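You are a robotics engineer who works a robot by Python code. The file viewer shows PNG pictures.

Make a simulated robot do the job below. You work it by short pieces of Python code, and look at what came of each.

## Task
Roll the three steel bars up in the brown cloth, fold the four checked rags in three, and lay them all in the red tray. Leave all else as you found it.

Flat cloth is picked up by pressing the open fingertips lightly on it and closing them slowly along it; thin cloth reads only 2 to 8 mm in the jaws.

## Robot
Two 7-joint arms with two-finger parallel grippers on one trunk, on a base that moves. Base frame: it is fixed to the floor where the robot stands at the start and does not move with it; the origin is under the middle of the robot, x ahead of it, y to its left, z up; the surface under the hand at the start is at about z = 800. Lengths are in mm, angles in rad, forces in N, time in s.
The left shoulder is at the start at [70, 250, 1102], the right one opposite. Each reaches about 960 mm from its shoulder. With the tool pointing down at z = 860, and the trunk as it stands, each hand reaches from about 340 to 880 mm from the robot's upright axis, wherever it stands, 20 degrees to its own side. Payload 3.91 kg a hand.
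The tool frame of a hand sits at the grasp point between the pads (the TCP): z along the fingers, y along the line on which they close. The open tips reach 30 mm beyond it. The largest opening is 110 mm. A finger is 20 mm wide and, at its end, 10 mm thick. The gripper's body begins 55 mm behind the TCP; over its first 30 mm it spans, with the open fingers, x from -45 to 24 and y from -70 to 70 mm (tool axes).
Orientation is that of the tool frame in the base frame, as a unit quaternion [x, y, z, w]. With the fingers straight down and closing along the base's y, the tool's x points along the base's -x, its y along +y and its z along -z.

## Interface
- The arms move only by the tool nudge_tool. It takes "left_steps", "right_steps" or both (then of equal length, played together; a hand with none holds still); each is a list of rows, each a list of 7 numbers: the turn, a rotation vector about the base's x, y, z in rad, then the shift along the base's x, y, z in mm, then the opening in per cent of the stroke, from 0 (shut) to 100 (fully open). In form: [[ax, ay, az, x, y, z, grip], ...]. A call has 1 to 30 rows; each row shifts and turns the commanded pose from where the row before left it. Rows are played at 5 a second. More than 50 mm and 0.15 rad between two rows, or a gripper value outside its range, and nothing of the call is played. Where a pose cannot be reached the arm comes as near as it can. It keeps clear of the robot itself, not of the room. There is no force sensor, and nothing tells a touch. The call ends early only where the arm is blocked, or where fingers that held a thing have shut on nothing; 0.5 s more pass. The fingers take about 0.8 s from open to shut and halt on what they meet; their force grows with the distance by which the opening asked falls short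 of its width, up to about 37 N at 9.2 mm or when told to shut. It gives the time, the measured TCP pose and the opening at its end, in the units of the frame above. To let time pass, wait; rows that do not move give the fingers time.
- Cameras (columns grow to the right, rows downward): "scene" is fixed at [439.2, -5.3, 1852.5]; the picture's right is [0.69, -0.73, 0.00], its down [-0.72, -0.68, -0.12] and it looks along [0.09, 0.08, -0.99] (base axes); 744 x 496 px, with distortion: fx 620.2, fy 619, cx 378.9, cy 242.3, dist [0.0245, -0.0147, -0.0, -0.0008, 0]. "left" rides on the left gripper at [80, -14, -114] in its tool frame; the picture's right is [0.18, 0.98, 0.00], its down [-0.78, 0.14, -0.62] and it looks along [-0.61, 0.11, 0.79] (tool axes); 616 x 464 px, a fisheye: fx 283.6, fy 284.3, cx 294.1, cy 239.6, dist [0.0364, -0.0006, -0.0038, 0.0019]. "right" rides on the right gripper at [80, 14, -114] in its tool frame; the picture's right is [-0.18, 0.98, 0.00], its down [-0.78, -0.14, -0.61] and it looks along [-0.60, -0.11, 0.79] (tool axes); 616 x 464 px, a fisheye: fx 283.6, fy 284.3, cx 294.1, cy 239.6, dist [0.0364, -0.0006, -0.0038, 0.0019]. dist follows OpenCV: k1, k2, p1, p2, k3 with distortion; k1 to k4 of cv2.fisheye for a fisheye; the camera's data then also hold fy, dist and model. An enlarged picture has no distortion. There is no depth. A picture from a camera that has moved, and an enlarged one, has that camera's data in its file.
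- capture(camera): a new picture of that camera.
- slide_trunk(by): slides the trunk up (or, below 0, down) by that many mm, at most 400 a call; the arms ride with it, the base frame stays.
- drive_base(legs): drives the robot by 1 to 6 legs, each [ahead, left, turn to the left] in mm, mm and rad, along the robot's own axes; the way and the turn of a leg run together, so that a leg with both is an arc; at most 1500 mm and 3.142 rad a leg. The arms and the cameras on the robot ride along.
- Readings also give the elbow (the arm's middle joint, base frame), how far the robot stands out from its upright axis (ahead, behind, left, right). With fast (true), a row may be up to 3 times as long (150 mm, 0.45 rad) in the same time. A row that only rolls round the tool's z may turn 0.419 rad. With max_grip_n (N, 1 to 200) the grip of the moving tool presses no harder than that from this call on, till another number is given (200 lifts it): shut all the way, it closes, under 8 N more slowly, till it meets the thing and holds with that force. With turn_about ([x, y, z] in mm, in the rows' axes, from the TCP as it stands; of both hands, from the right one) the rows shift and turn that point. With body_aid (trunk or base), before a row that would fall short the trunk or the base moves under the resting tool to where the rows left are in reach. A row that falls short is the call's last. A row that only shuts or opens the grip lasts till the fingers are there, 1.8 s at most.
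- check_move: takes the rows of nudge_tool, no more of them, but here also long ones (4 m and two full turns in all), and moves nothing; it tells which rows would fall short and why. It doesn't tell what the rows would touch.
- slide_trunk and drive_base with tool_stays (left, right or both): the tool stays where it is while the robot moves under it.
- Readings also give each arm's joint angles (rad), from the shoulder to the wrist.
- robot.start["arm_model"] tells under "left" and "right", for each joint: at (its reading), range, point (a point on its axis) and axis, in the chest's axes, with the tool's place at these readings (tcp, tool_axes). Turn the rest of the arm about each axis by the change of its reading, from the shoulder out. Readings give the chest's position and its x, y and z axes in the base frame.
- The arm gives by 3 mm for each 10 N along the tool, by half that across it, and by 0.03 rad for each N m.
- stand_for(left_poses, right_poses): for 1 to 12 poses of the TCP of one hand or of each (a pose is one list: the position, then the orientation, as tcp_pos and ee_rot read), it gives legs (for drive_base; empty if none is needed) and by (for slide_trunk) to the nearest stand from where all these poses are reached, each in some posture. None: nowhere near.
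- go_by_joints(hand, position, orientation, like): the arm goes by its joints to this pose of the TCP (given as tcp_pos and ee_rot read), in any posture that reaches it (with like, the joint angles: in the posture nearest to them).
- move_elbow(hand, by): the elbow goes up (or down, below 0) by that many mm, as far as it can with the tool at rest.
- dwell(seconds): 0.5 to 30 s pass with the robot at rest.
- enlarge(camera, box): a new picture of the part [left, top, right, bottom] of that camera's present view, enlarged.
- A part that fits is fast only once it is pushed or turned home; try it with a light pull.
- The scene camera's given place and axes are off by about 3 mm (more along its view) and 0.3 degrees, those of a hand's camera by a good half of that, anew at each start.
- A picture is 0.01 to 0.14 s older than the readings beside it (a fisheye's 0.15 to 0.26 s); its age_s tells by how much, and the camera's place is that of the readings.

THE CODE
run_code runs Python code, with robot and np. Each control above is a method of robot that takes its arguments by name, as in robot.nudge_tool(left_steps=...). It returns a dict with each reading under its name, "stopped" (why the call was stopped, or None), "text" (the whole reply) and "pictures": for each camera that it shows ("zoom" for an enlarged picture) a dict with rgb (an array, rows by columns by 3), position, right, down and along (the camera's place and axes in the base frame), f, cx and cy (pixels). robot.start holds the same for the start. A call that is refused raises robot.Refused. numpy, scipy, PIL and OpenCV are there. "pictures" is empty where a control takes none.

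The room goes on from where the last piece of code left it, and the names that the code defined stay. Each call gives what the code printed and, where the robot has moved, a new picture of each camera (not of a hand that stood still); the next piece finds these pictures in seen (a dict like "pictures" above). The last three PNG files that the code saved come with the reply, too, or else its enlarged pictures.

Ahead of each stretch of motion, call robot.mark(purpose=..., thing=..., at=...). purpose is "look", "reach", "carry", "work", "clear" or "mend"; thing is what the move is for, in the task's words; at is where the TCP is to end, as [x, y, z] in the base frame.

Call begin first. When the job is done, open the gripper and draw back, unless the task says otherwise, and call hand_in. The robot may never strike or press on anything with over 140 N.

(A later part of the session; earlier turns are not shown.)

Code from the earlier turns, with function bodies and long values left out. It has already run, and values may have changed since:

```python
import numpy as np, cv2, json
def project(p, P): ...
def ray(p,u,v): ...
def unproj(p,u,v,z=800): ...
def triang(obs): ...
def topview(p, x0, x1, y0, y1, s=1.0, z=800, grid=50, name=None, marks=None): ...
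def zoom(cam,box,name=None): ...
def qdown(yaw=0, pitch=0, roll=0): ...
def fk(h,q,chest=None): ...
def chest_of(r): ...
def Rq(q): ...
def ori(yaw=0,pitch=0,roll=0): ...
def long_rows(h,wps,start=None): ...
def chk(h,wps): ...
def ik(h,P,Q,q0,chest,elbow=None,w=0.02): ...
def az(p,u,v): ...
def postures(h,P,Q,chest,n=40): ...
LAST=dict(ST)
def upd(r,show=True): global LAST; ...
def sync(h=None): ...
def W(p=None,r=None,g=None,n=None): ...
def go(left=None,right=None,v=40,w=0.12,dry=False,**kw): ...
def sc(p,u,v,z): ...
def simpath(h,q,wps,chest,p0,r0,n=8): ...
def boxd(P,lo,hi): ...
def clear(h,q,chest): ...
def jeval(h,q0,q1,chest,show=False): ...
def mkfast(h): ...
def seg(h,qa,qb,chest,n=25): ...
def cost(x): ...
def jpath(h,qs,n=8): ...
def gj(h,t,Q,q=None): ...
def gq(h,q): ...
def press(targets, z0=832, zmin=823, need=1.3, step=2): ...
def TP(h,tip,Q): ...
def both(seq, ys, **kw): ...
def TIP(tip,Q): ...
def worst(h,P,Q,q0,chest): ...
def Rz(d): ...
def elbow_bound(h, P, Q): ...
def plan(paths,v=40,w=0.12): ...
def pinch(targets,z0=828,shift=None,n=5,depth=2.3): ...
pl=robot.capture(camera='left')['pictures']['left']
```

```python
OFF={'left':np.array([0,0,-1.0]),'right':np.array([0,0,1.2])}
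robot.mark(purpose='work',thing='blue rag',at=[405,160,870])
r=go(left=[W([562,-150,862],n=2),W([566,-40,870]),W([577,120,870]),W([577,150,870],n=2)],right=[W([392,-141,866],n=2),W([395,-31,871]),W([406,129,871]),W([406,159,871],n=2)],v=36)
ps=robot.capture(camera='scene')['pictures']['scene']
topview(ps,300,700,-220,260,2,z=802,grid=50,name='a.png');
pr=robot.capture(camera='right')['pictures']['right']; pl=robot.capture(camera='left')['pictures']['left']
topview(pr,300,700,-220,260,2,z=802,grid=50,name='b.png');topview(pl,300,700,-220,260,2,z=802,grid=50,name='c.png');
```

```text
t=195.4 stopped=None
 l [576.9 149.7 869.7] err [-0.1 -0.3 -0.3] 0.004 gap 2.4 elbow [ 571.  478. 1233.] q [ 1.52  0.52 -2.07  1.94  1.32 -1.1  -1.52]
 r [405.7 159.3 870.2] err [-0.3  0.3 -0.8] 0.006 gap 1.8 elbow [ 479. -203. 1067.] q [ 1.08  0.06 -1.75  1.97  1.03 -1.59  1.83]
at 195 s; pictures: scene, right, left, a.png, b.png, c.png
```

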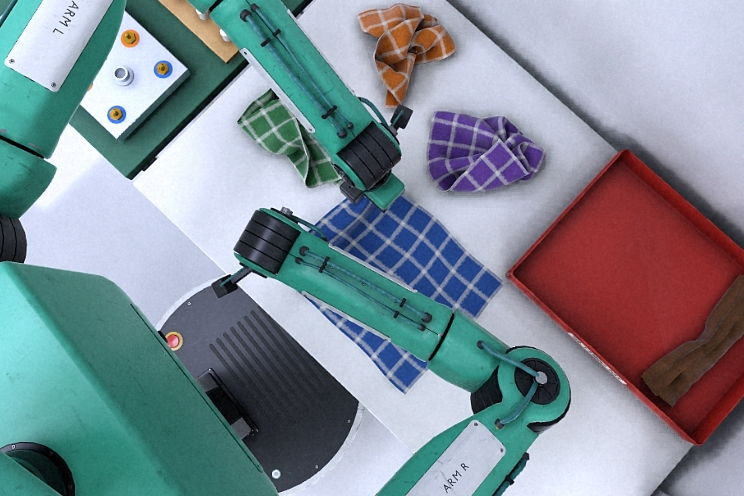

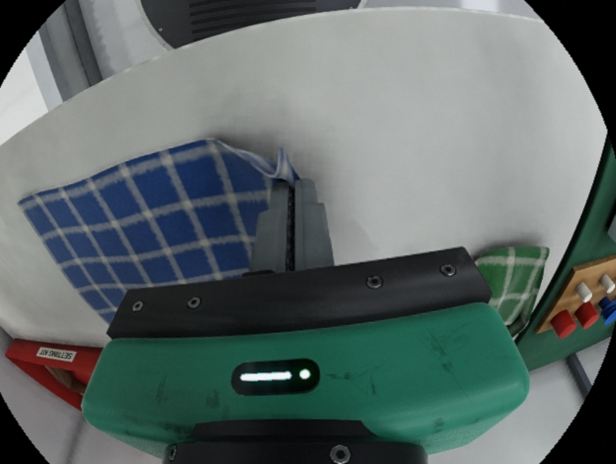

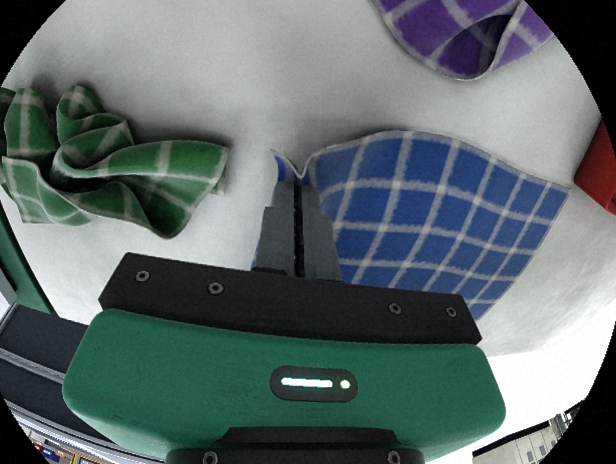

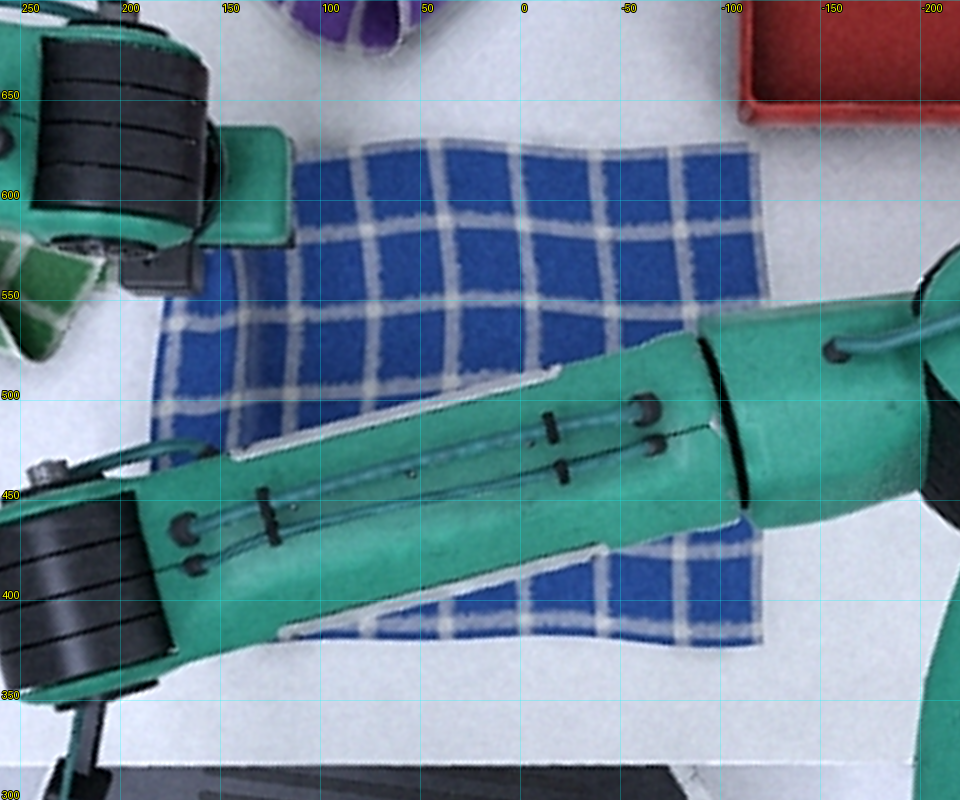

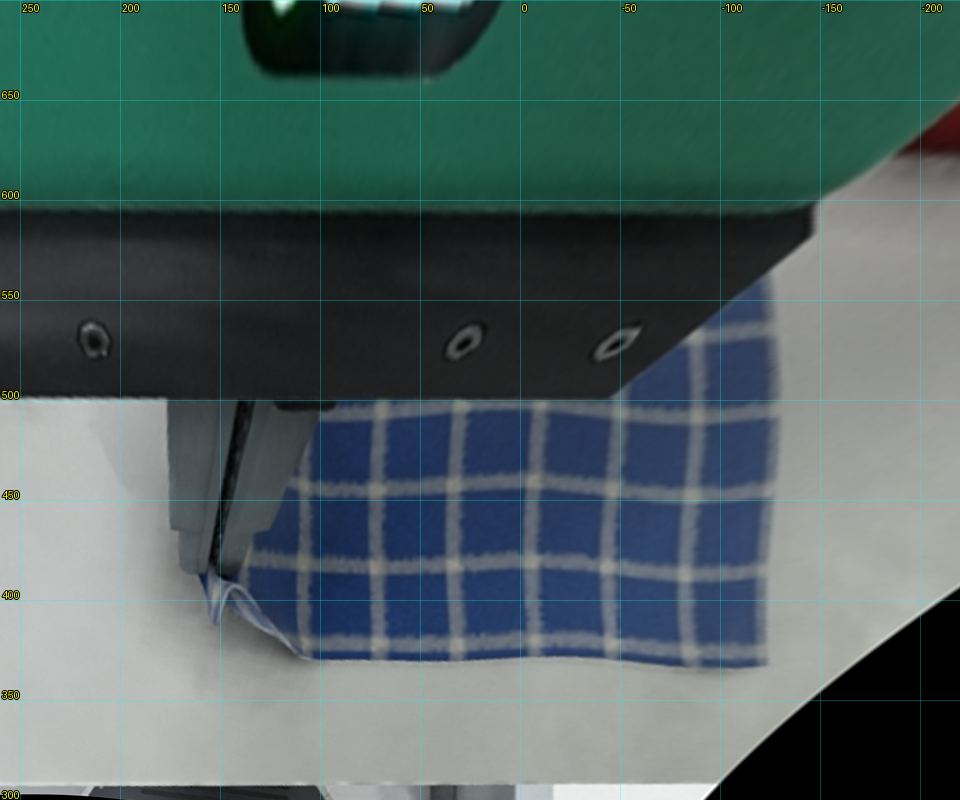

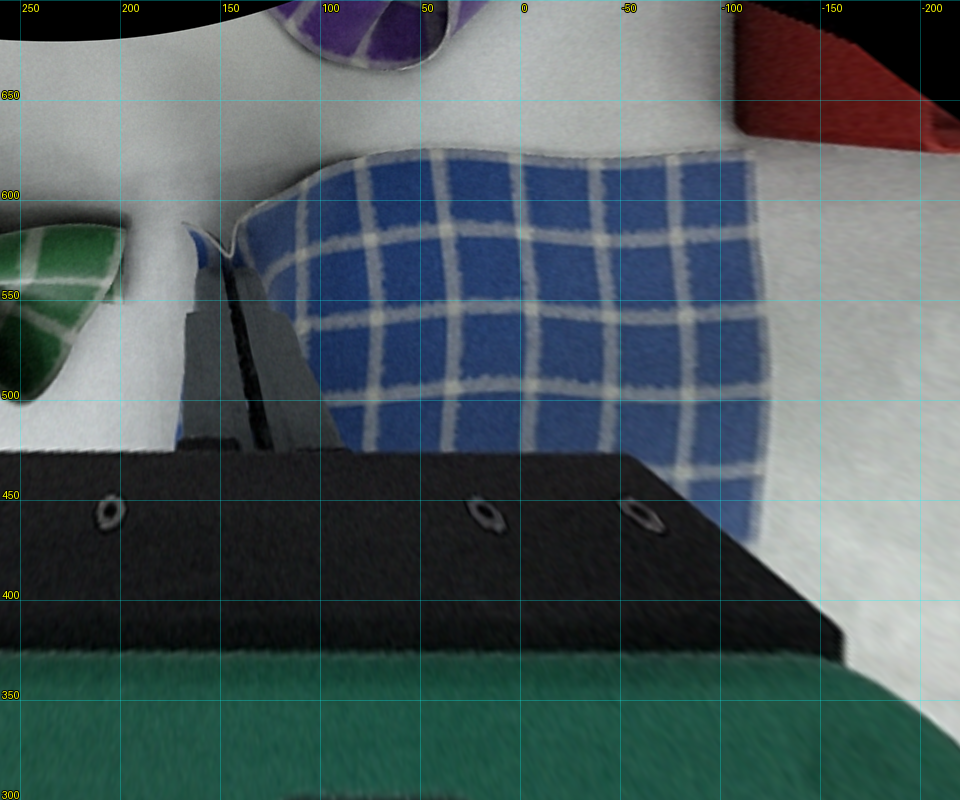

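```python
YB={'left':-180,'right':0}
def foldy(seq,xs,dy,**kw):
    # seq: (y, z of the tips, roll, opening, rows)
    return go(**{h:[W(TP(h,[x,y+dy[h],z],ori(YB[h],0,rl)),ori(YB[h],0,rl),g,n) for y,z,rl,g,n in seq] for h,x in xs.items()},**kw)
xs={'left':588,'right':417}; dy={'left':9,'right':0}
r=go(left=[W(TP('left',[583,133,860],ori(-180,0,5)),ori(-180,0,5),n=2),W(TP('left',[588,95,868],ori(-180,0,14)),ori(-180,0,14),n=2),W(TP('left',[588,55,850],ori(-180,0,24)),ori(-180,0,24),n=3),W(TP('left',[588,31,815],ori(-180,0,30)),ori(-180,0,30),n=3)],
     right=[W(TP('right',[412,137,864],ori(0,0,5)),ori(0,0,5),n=2),W(TP('right',[417,92,873],ori(0,0,14)),ori(0,0,14),n=2),W(TP('right',[417,48,853],ori(0,0,24)),ori(0,0,24),n=3),W(TP('right',[417,22,815],ori(0,0,30)),ori(0,0,30),n=3)])
def views(x0,x1,y0,y1,s=2,z=803,grid=50):
    P={c:robot.capture(camera=c)['pictures'][c] for c in('scene','right','left')}
    uv=project(P['scene'],np.array([[x,y,z] for x in(x0,x1) for y in(y0,y1)],float))
    zs=zoom('scene',[max(0,uv[:,0].min()),max(0,uv[:,1].min()),min(744,uv[:,0].max()),min(496,uv[:,1].max())]); P['zs']=zs
    for k,n in(('zs','a.png'),('right','b.png'),('left','c.png')): topview(P[k],x0,x1,y0,y1,s,z=z,grid=grid,name=n)
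    return P
V=views(340,660,-160,160,2.5)
```

```text
t=198.6 stopped=None
 l [587.9  15.4 840.1] err [-0.1 -0.6  0.1] 0.003 gap 2.4 elbow [ 578.  237. 1201.] q [ 1.45 -0.09 -2.12  1.36  1.58 -1.54 -1.54]
 r [416.6   7.3 841.5] err [-0.4  0.3 -0.7] 0.003 gap 1.8 elbow [ 338. -443. 1073.] q [ 0.92  0.76 -1.68  2.21  0.95 -0.92  1.37]
at 199 s; pictures: scene, right, left, a.png, b.png, c.png
```

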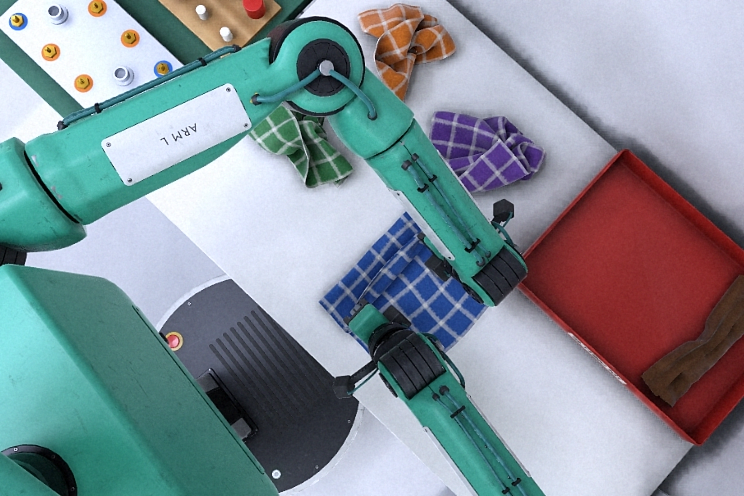

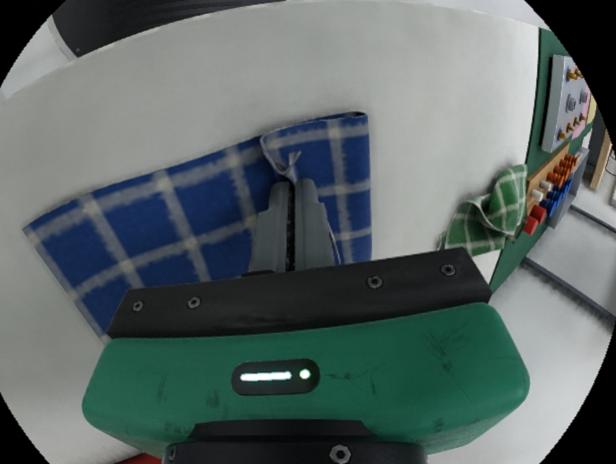

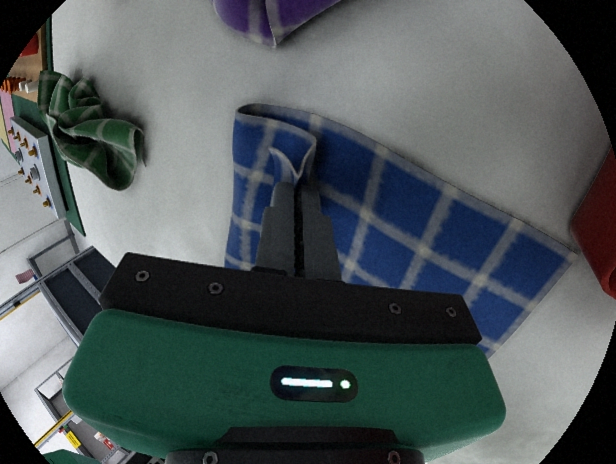

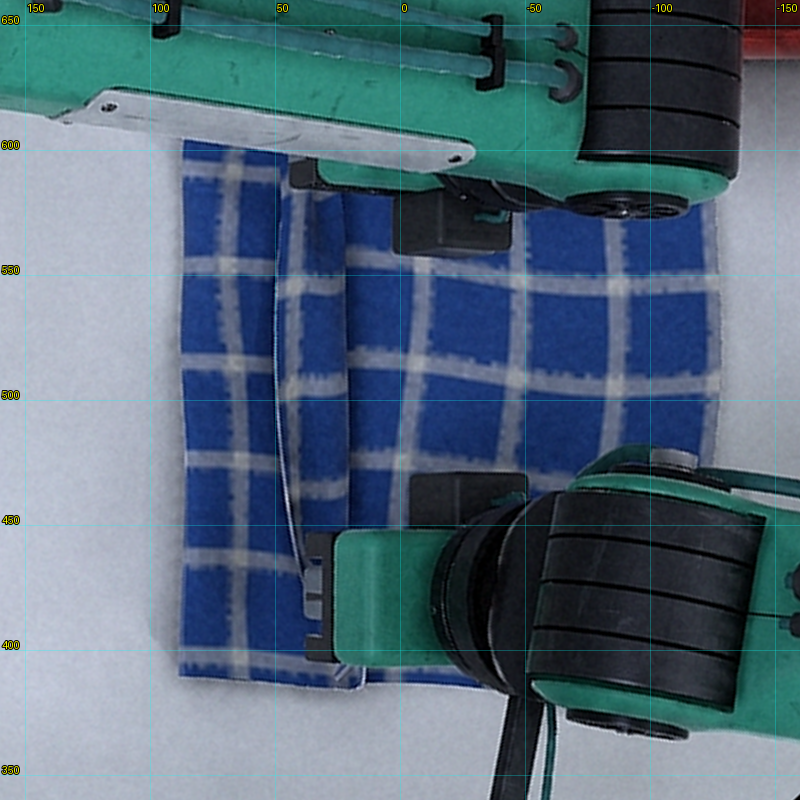

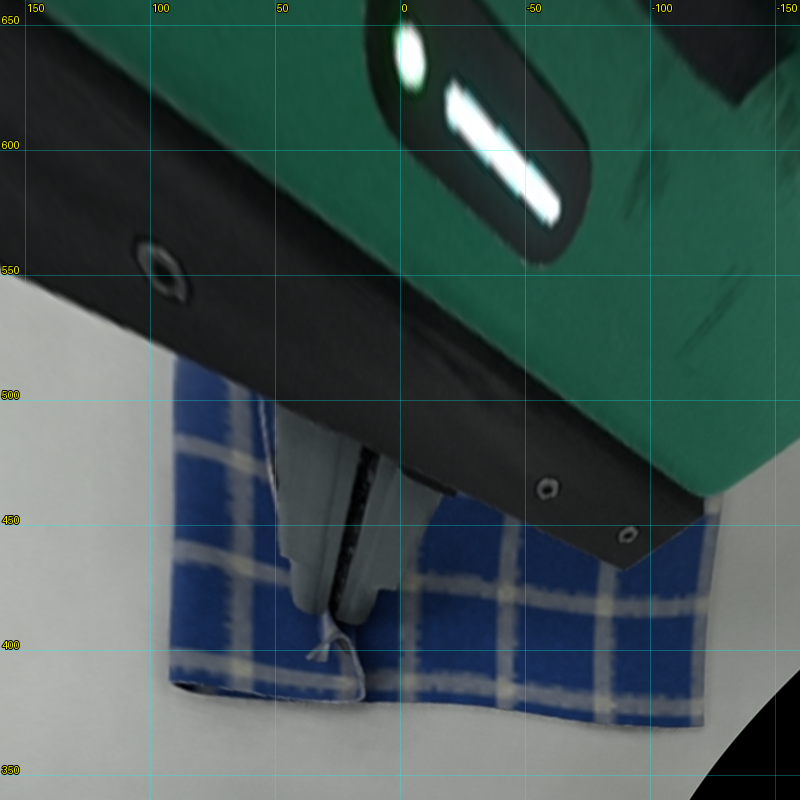

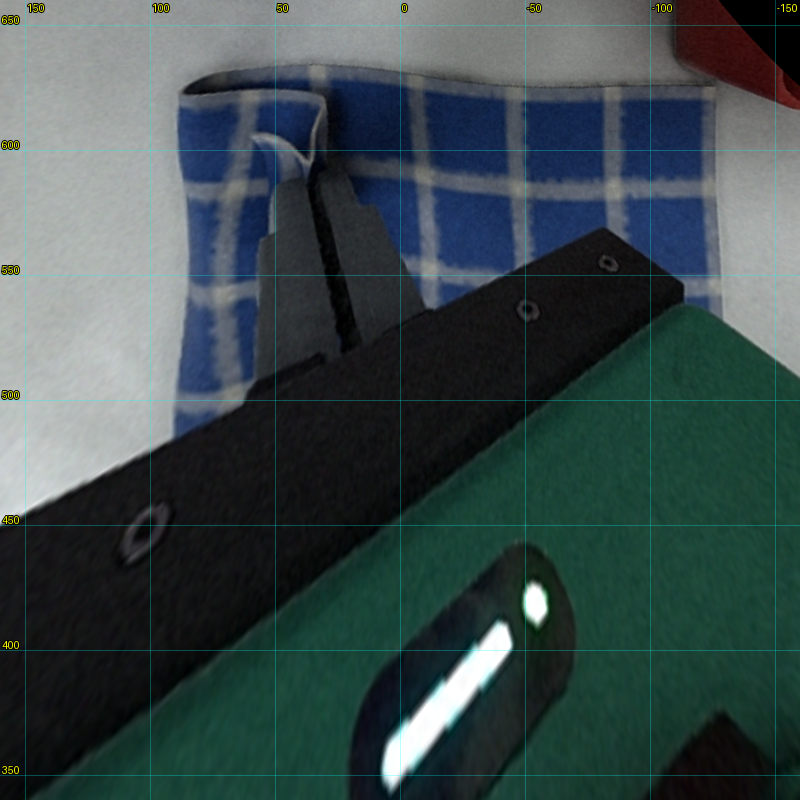

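```python
r=foldy([(20,816,30,12,1),(10,820,30,26,2)],xs,dy)
zoom('left',[180,60,420,270],'a.png'); zoom('right',[180,60,420,270],'b.png'); zoom('scene',[310,200,500,380],'c.png');
```

```text
t=199.6 stopped=None
 l [588.3   2.9 844.6] err [ 0.3 -1.1 -0.4] 0.005 gap 26.4 elbow [ 575.  228. 1201.] q [ 1.45 -0.12 -2.11  1.32  1.59 -1.56 -1.55]
 r [416.6  -4.5 846.7] err [-0.4  0.5 -0.5] 0.003 gap 25.8 elbow [ 332. -453. 1081.] q [ 0.93  0.79 -1.68  2.22  0.97 -0.91  1.34]
at 200 s; pictures: scene, right, left, a.png, b.png, c.png
```

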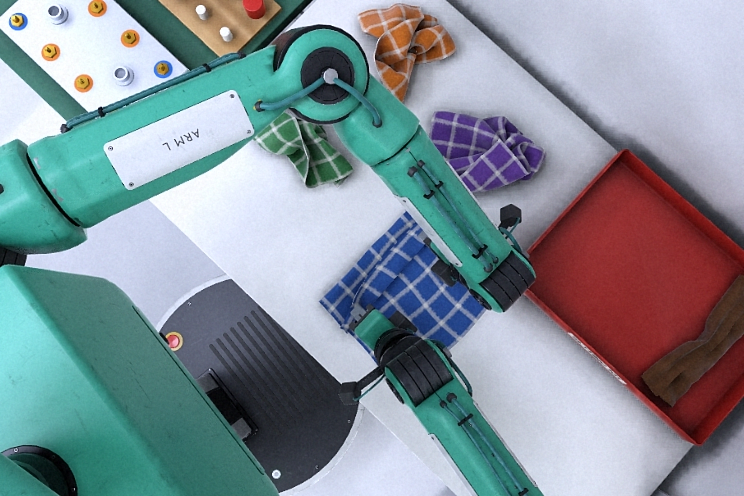

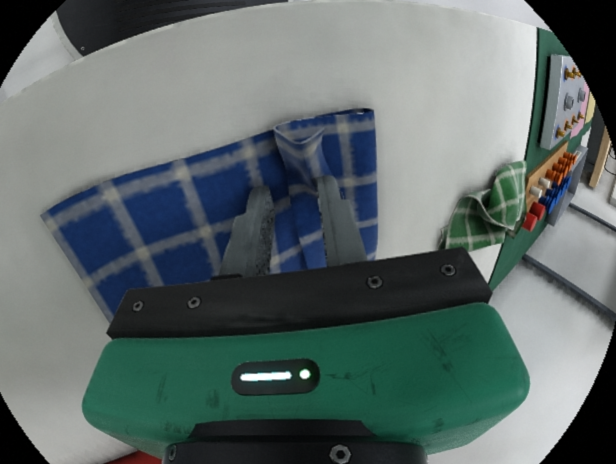

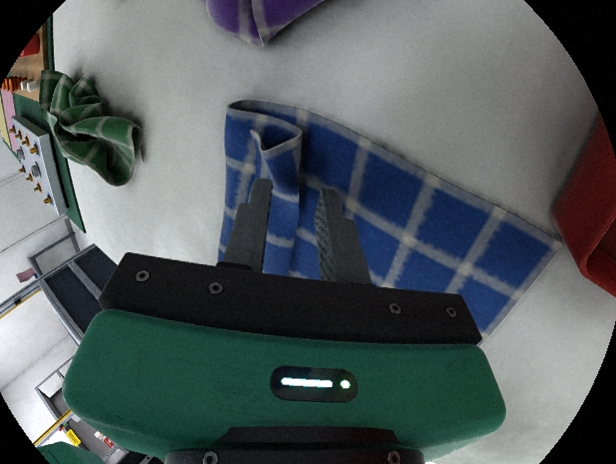

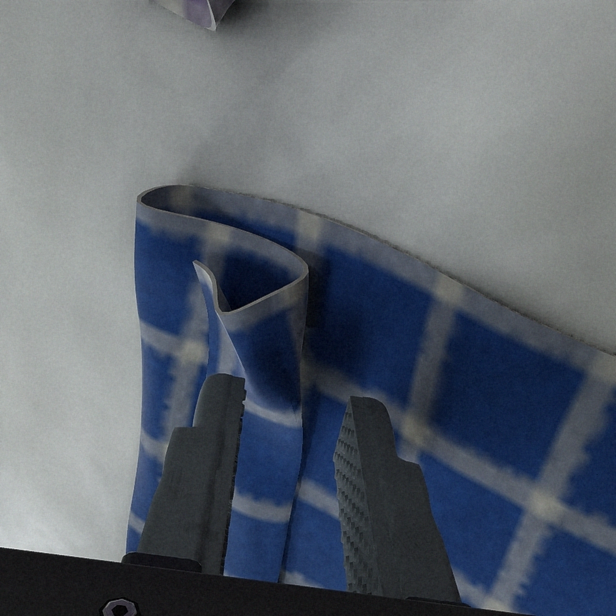

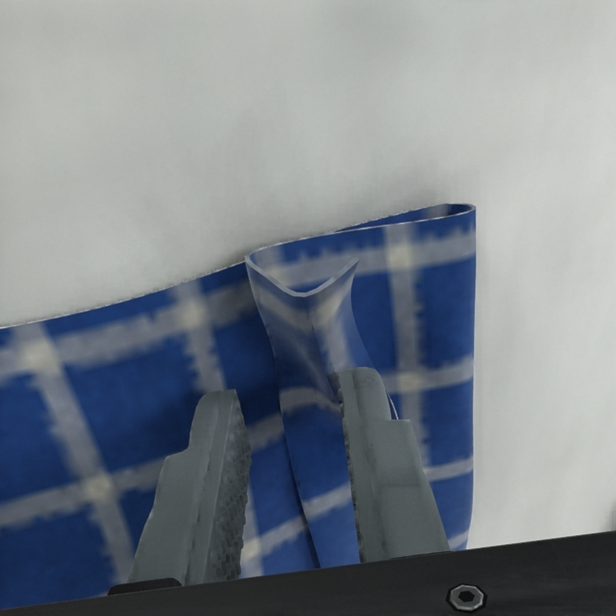

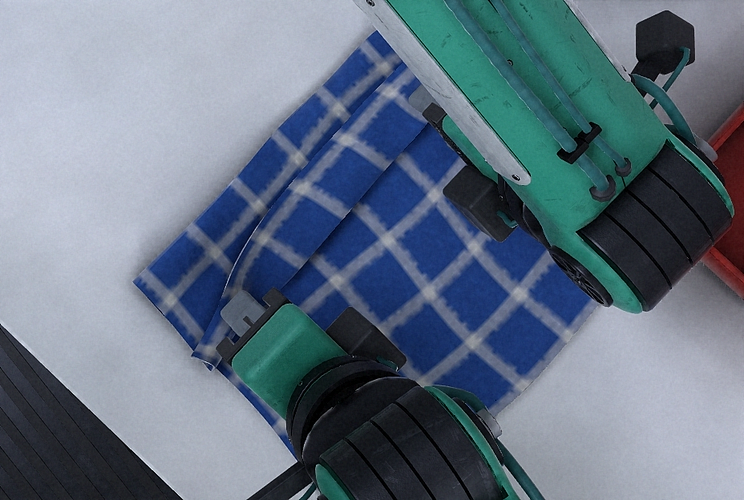

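```python
robot.mark(purpose='work',thing='blue rag',at=[428,-50,838])
def strokey(seq,xs,pt,**kw):
    return go(**{h:[W(TP(h,[x,y,z],ori(YB[h],pt[h]*k,rl)),ori(YB[h],pt[h]*k,rl),g,n) for y,z,rl,g,n,k in seq] for h,x in xs.items()},**kw)
xs={'left':575,'right':428}; pt={'left':-6,'right':6}
r=strokey([(20,842,16,42,2,.5),(38,836,0,56,2,1),(40,809,0,56,3,1),(25,807.5,0,56,2,1),(-5,809,0,56,4,1),(-25,808,0,56,3,1)],xs,pt)
zoom('left',[150,60,420,270],'a.png'); zoom('right',[180,60,450,270],'b.png'); zoom('scene',[310,200,500,380],'c.png');
```

```text
t=203.3 stopped=None
 l [578.2 -25.8 836.9] err [ 0.1 -0.8  0.1] 0.003 gap 55.5 elbow [ 587.  313. 1180.] q [ 1.39  0.1  -1.96  1.51  1.52 -1.16 -1.58]
 r [424.  -25.  838.4] err [-0.9  0.  -0.6] 0.004 gap 56.4 elbow [ 406. -390. 1086.] q [ 1.06  0.57 -1.82  2.22  0.8  -1.46  1.64]
at 203 s; pictures: scene, right, left, a.png, b.png, c.png
```

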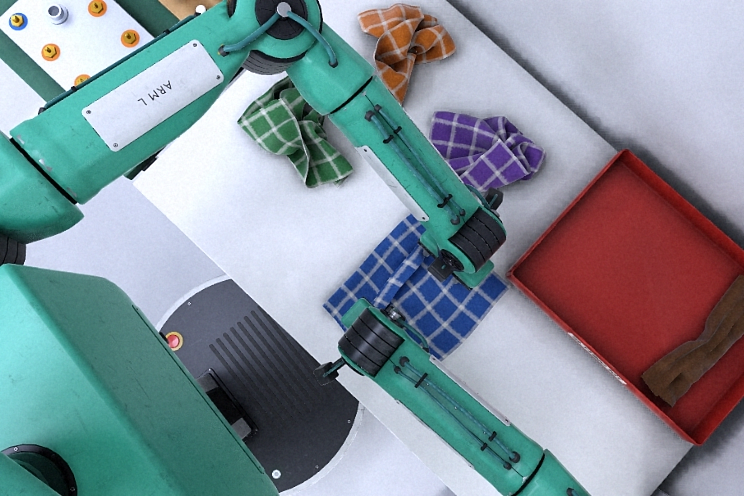

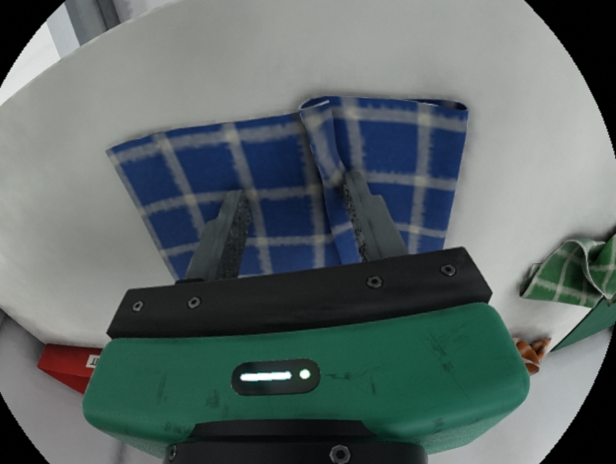

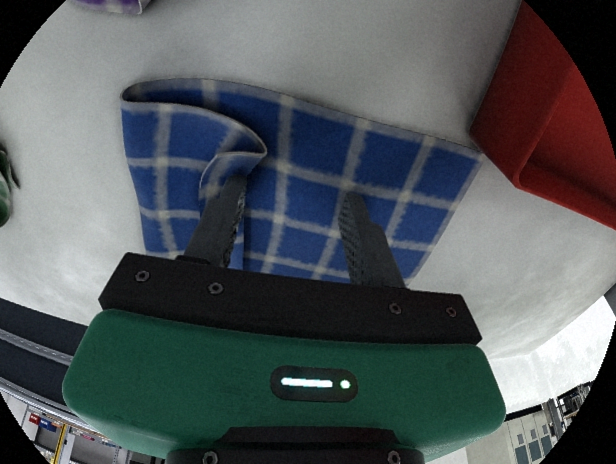

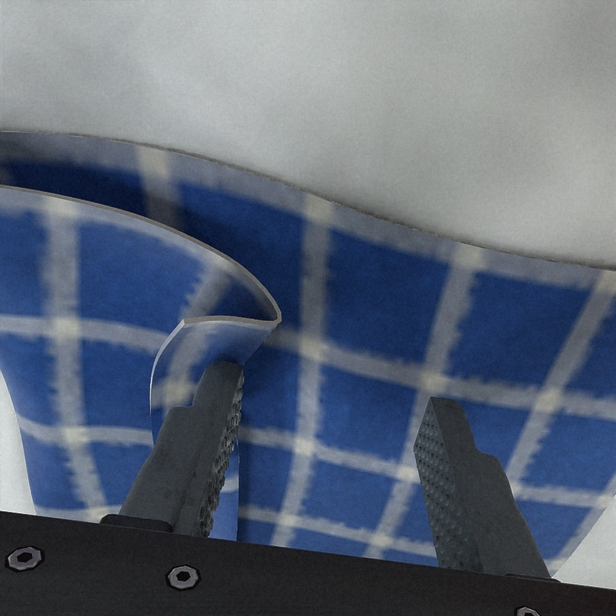

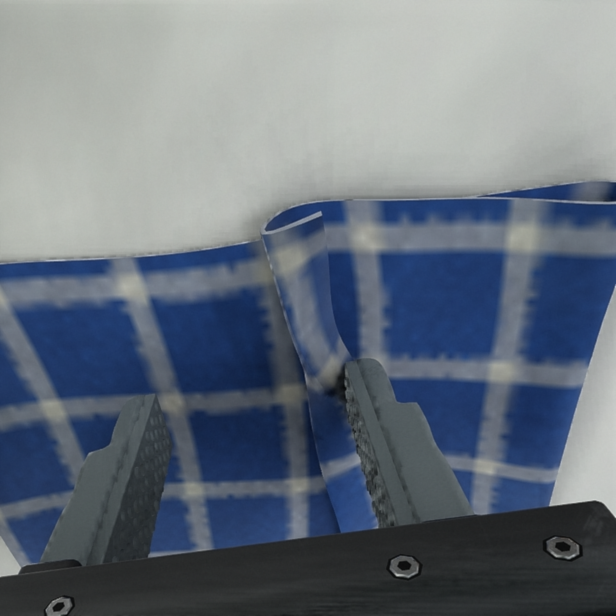

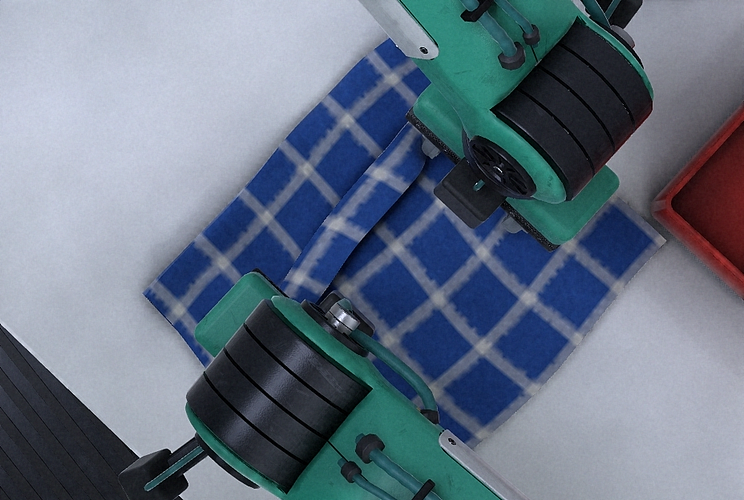

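```python
V=views(340,660,-160,130,3,z=808,grid=20)
```

```text
at 203 s; pictures: a.png, b.png, c.png
```

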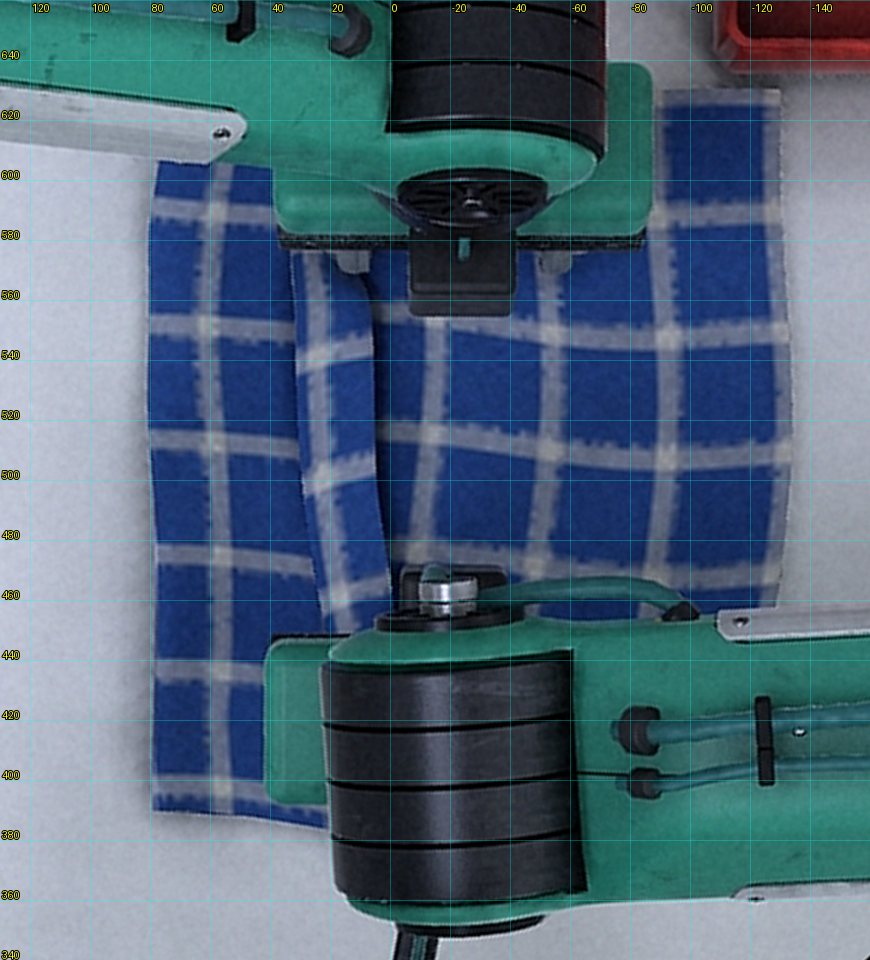

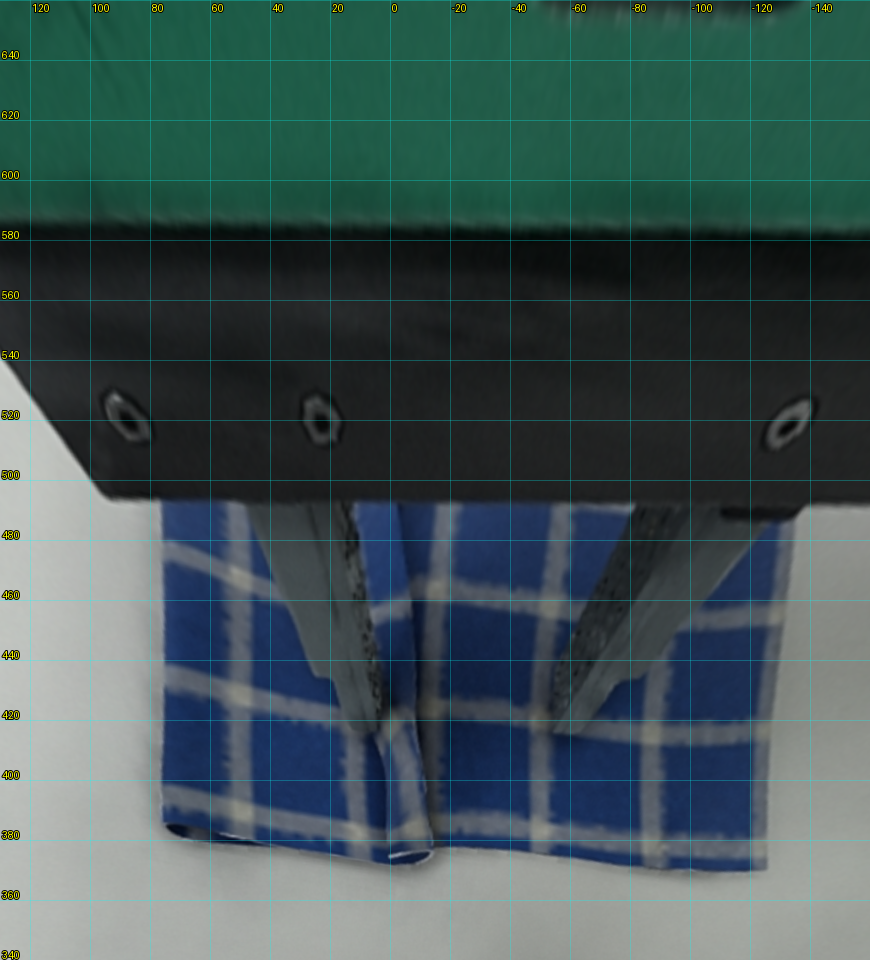

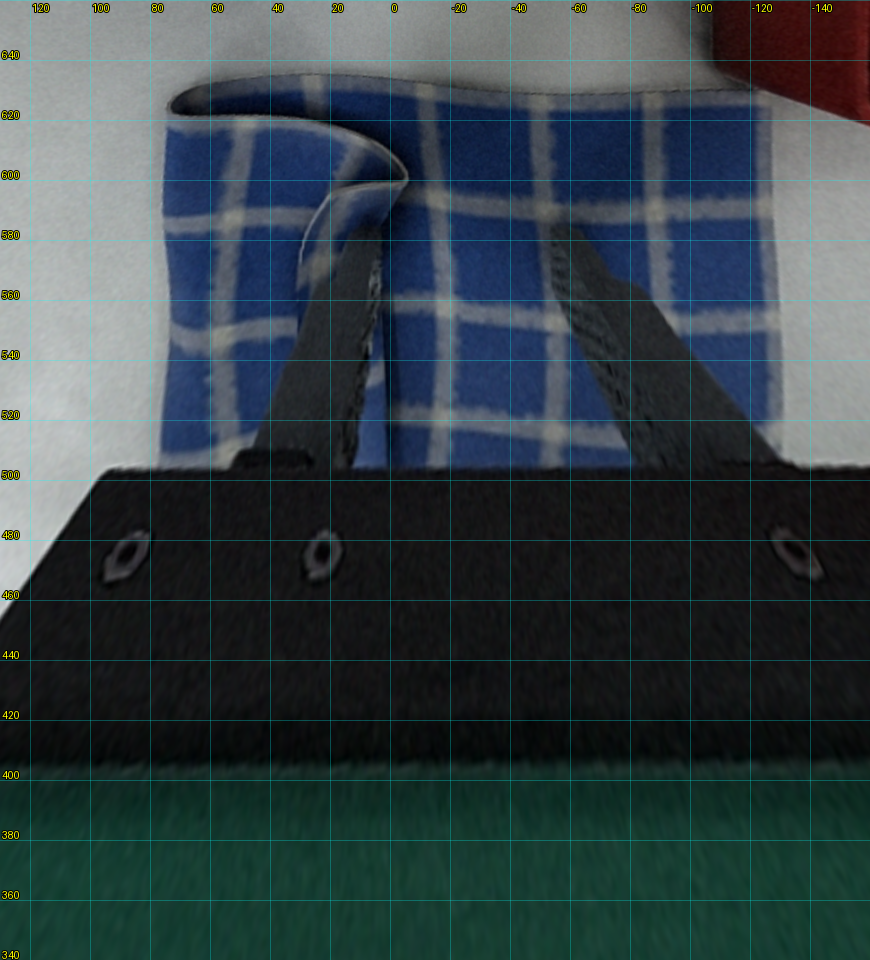

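```python
robot.mark(purpose='mend',thing='blue rag',at=[428,-8,836])
Ql,Qr=ori(-180,-6),ori(0,6)
r=go(left=[W(TP('left',[575,-24,830],Ql),n=2),W(TP('left',[575,14,830],Ql),n=2),W(TP('left',[575,16,806],Ql),n=2)],
     right=[W(TP('right',[428,-20,808],Qr),None,50,n=2),W(TP('right',[428,-12,807],Qr),None,44,n=2),W(TP('right',[428,-8,805],Qr),None,36,n=2)])
zoom('left',[150,60,420,270],'a.png'); zoom('right',[180,60,450,270],'b.png');
```

```text
t=204.8 stopped=None
 l [578.9  15.9 834.7] err [ 0.8 -0.1 -0.1] 0.004 gap 55.5 elbow [ 589.  351. 1185.] q [ 1.4   0.2  -1.98  1.6   1.49 -1.14 -1.58]
 r [425.1  -7.4 835.4] err [ 0.2  0.6 -0.6] 0.002 gap 36.3 elbow [ 415. -373. 1078.] q [ 1.05  0.52 -1.81  2.2   0.8  -1.48  1.66]
at 205 s; pictures: scene, right, left, a.png, b.png
```

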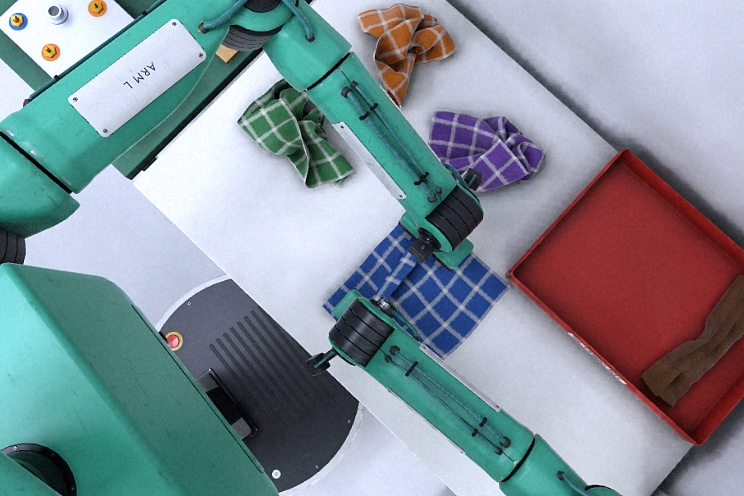

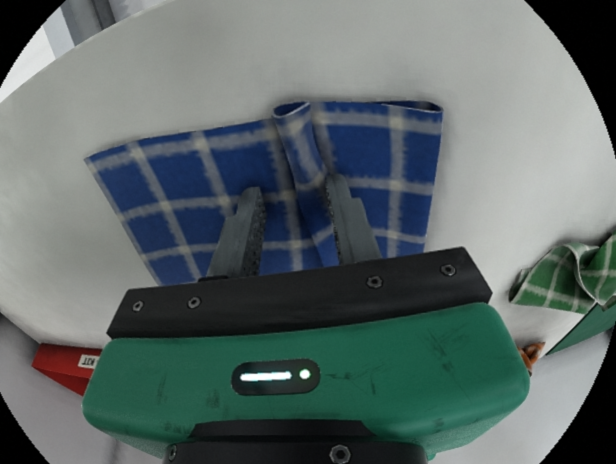

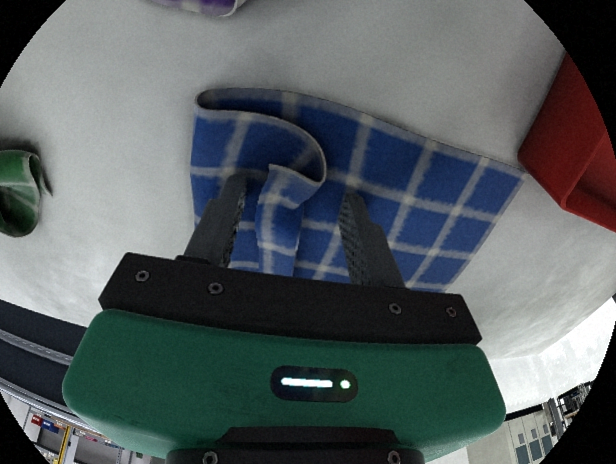

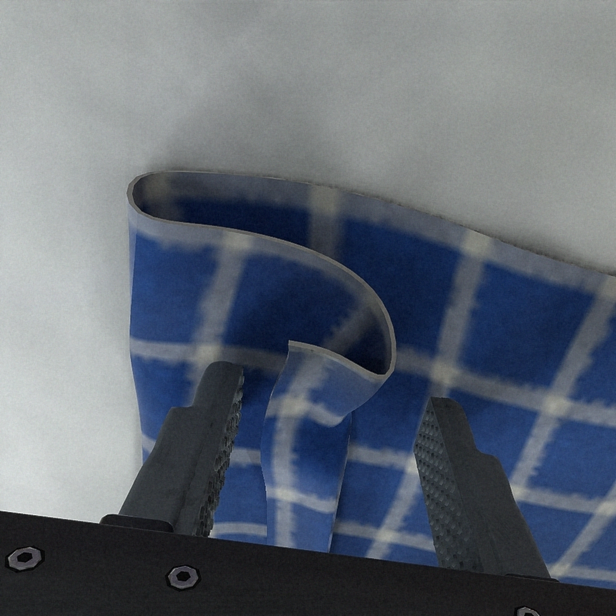

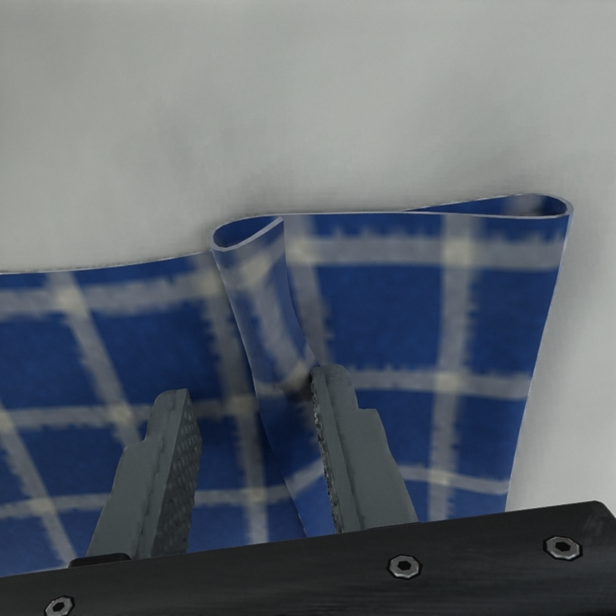

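```python
r=go(right=[W(TP('right',[428,-8,826],Qr),None,46,n=2),W(TP('right',[428,9,826],Qr),n=1),W(TP('right',[428,10,805.5],Qr),n=2)])
zoom('left',[150,60,420,270],'a.png'); zoom('right',[180,60,450,270],'b.png');
```

```text
t=206.3 stopped=None
 l [578.9  15.8 835.1] err [ 0.8 -0.2  0.3] 0.003 gap 55.5 elbow [ 589.  351. 1185.] q [ 1.4   0.2  -1.98  1.6   1.49 -1.14 -1.58]
 r [424.2  10.5 835.9] err [-0.7  0.5 -0.6] 0.002 gap 46.5 elbow [ 424. -355. 1073.] q [ 1.05  0.46 -1.81  2.18  0.81 -1.49  1.69]
at 206 s; pictures: scene, right, a.png, b.png
```

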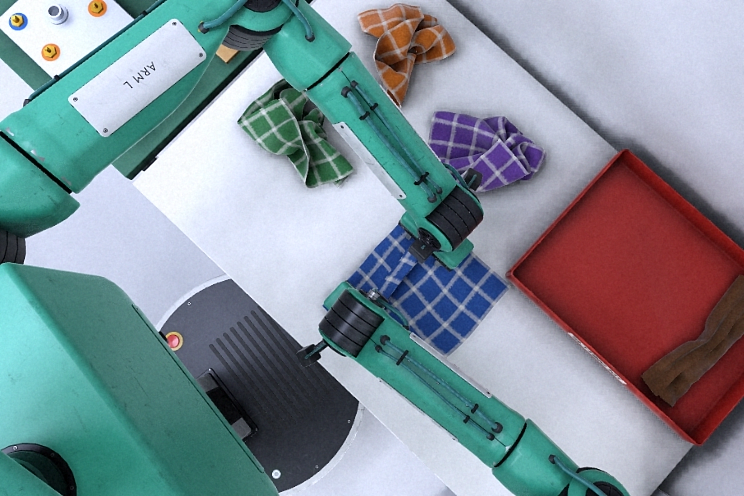

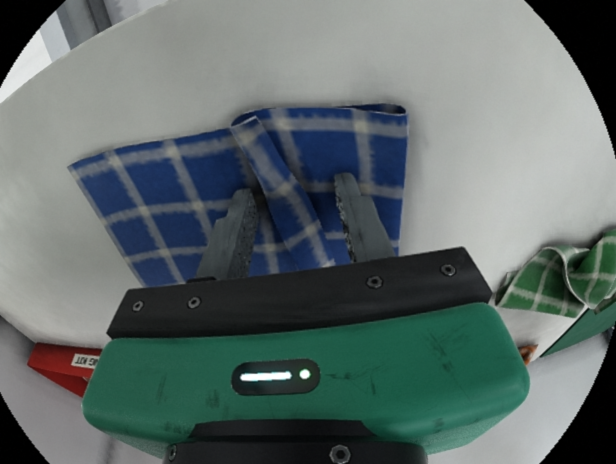

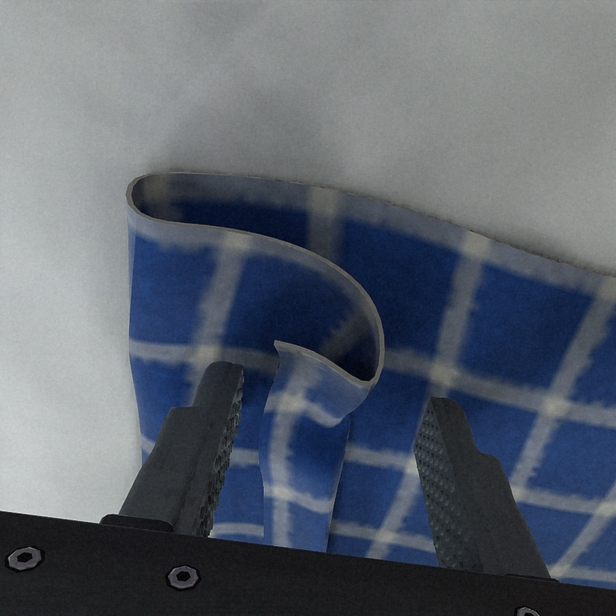

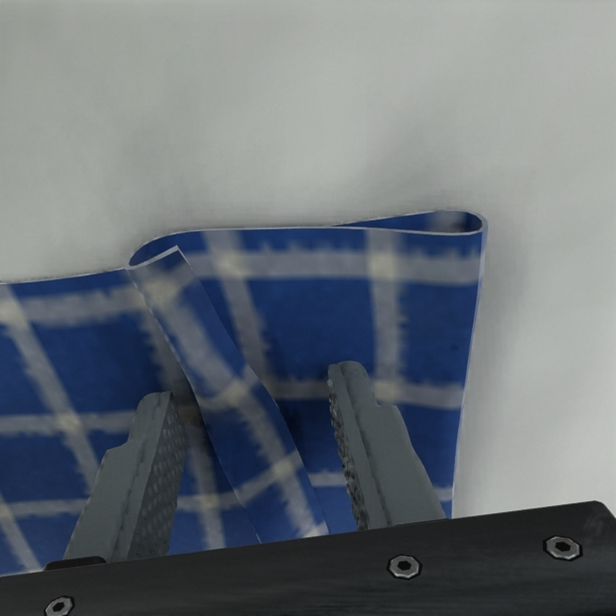

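```python
r=go(left=[W(TP('left',[575,0,806],Ql),None,4,n=6),W(None,None,0,n=1)],right=[W(TP('right',[428,-8,805.5],Qr),None,4,n=6),W(None,None,0,n=1)])
zoom('left',[150,60,420,270],'a.png'); zoom('right',[180,60,450,270],'b.png'); zoom('scene',[310,200,500,380],'c.png');
```

```text
t=208.2 stopped=None
 l [ 5.789e+02 -2.000e-01  8.352e+02] err [ 0.8 -0.2  0.4] 0.004 gap 2.7 elbow [ 588.  337. 1182.] q [ 1.4   0.16 -1.97  1.56  1.5  -1.15 -1.58]
 r [424.8  -8.  836.1] err [-0.1  0.  -0.4] 0.003 gap 2.4 elbow [ 414. -374. 1078.] q [ 1.05  0.52 -1.81  2.2   0.8  -1.48  1.66]
at 208 s; pictures: scene, right, left, a.png, b.png, c.png
```

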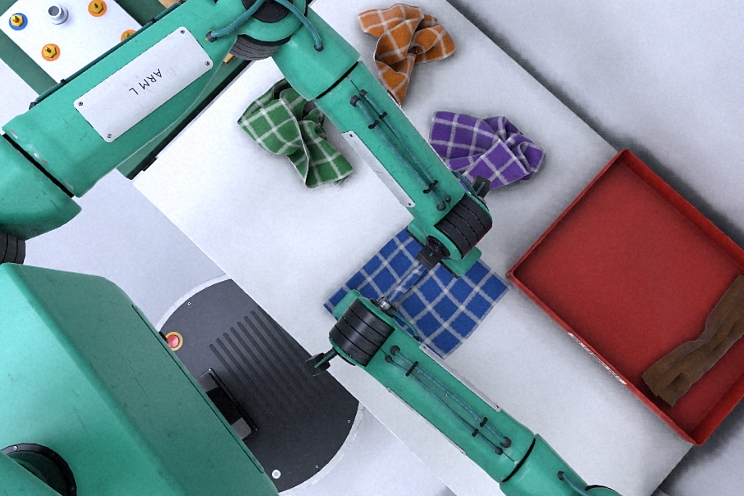

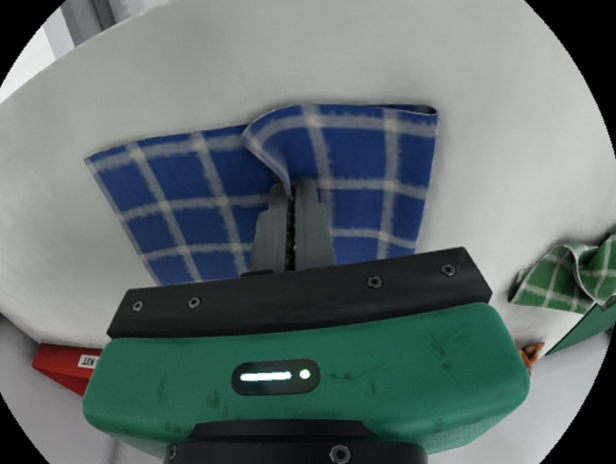

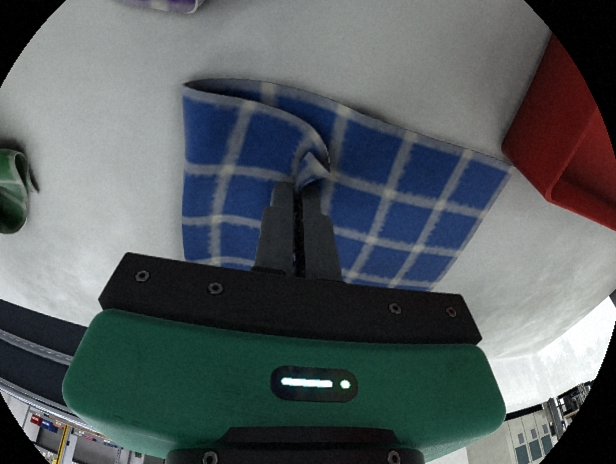

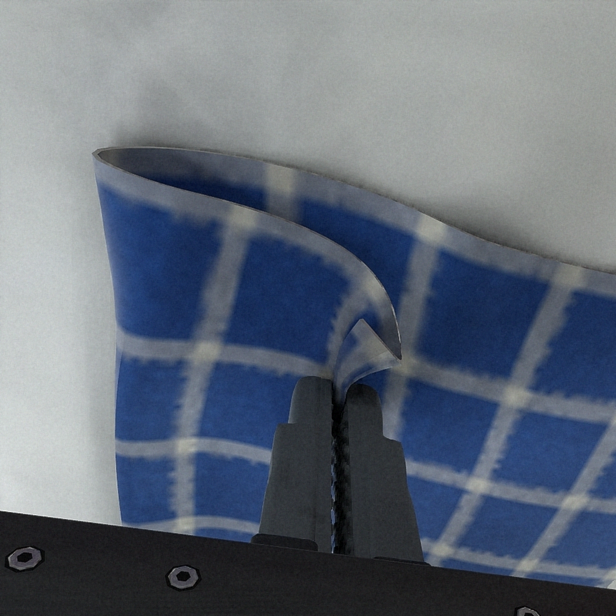

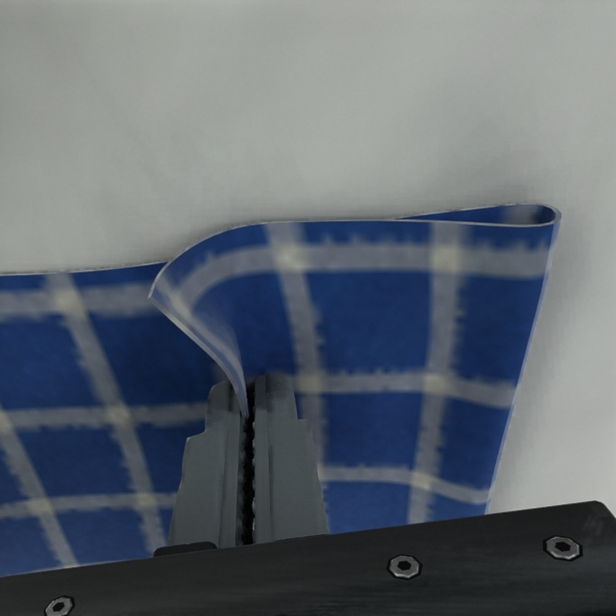

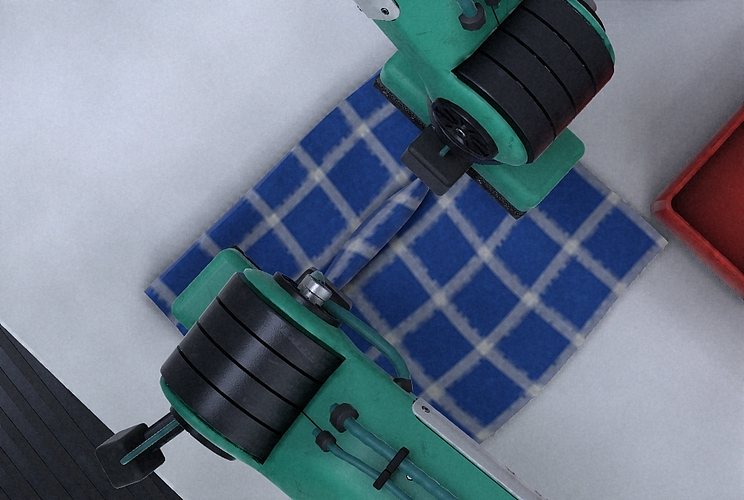

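```python
def o2(h,rl,k=1): return ori(YB[h],pt[h]*k,rl)
dy={'left':8,'right':0}
def strokey(seq,xs,dy,**kw):
    return go(**{h:[W(TP(h,[x,y+dy[h],z],o2(h,rl,k)),o2(h,rl,k),g,n) for y,z,rl,g,n,k in seq] for h,x in xs.items()},**kw)
r=strokey([(4,835,25,None,3,1),(10,850,56,None,4,1),(2,828,48,None,3,1),(-2,815,42,None,2,1),(-3,817,42,14,1,1),(-30,842,36,26,3,1)],xs,dy)
zoom('left',[150,60,420,270],'a.png'); zoom('right',[180,60,450,270],'b.png'); zoom('scene',[310,200,500,380],'c.png');
```

```text
t=212.0 stopped=None
 l [578.8 -40.5 865. ] err [ 0.7 -1.  -0.1] 0.001 gap 25.8 elbow [ 554.  176. 1194.] q [ 1.43 -0.26 -2.09  1.11  1.73 -1.71 -1.61]
 r [424.7 -47.9 866.8] err [-0.2 -0.4 -0.5] 0.003 gap 25.8 elbow [ 291. -496. 1123.] q [ 0.99  0.97 -1.74  2.28  0.96 -0.69  1.29]
at 212 s; pictures: scene, right, left, a.png, b.png, c.png
```

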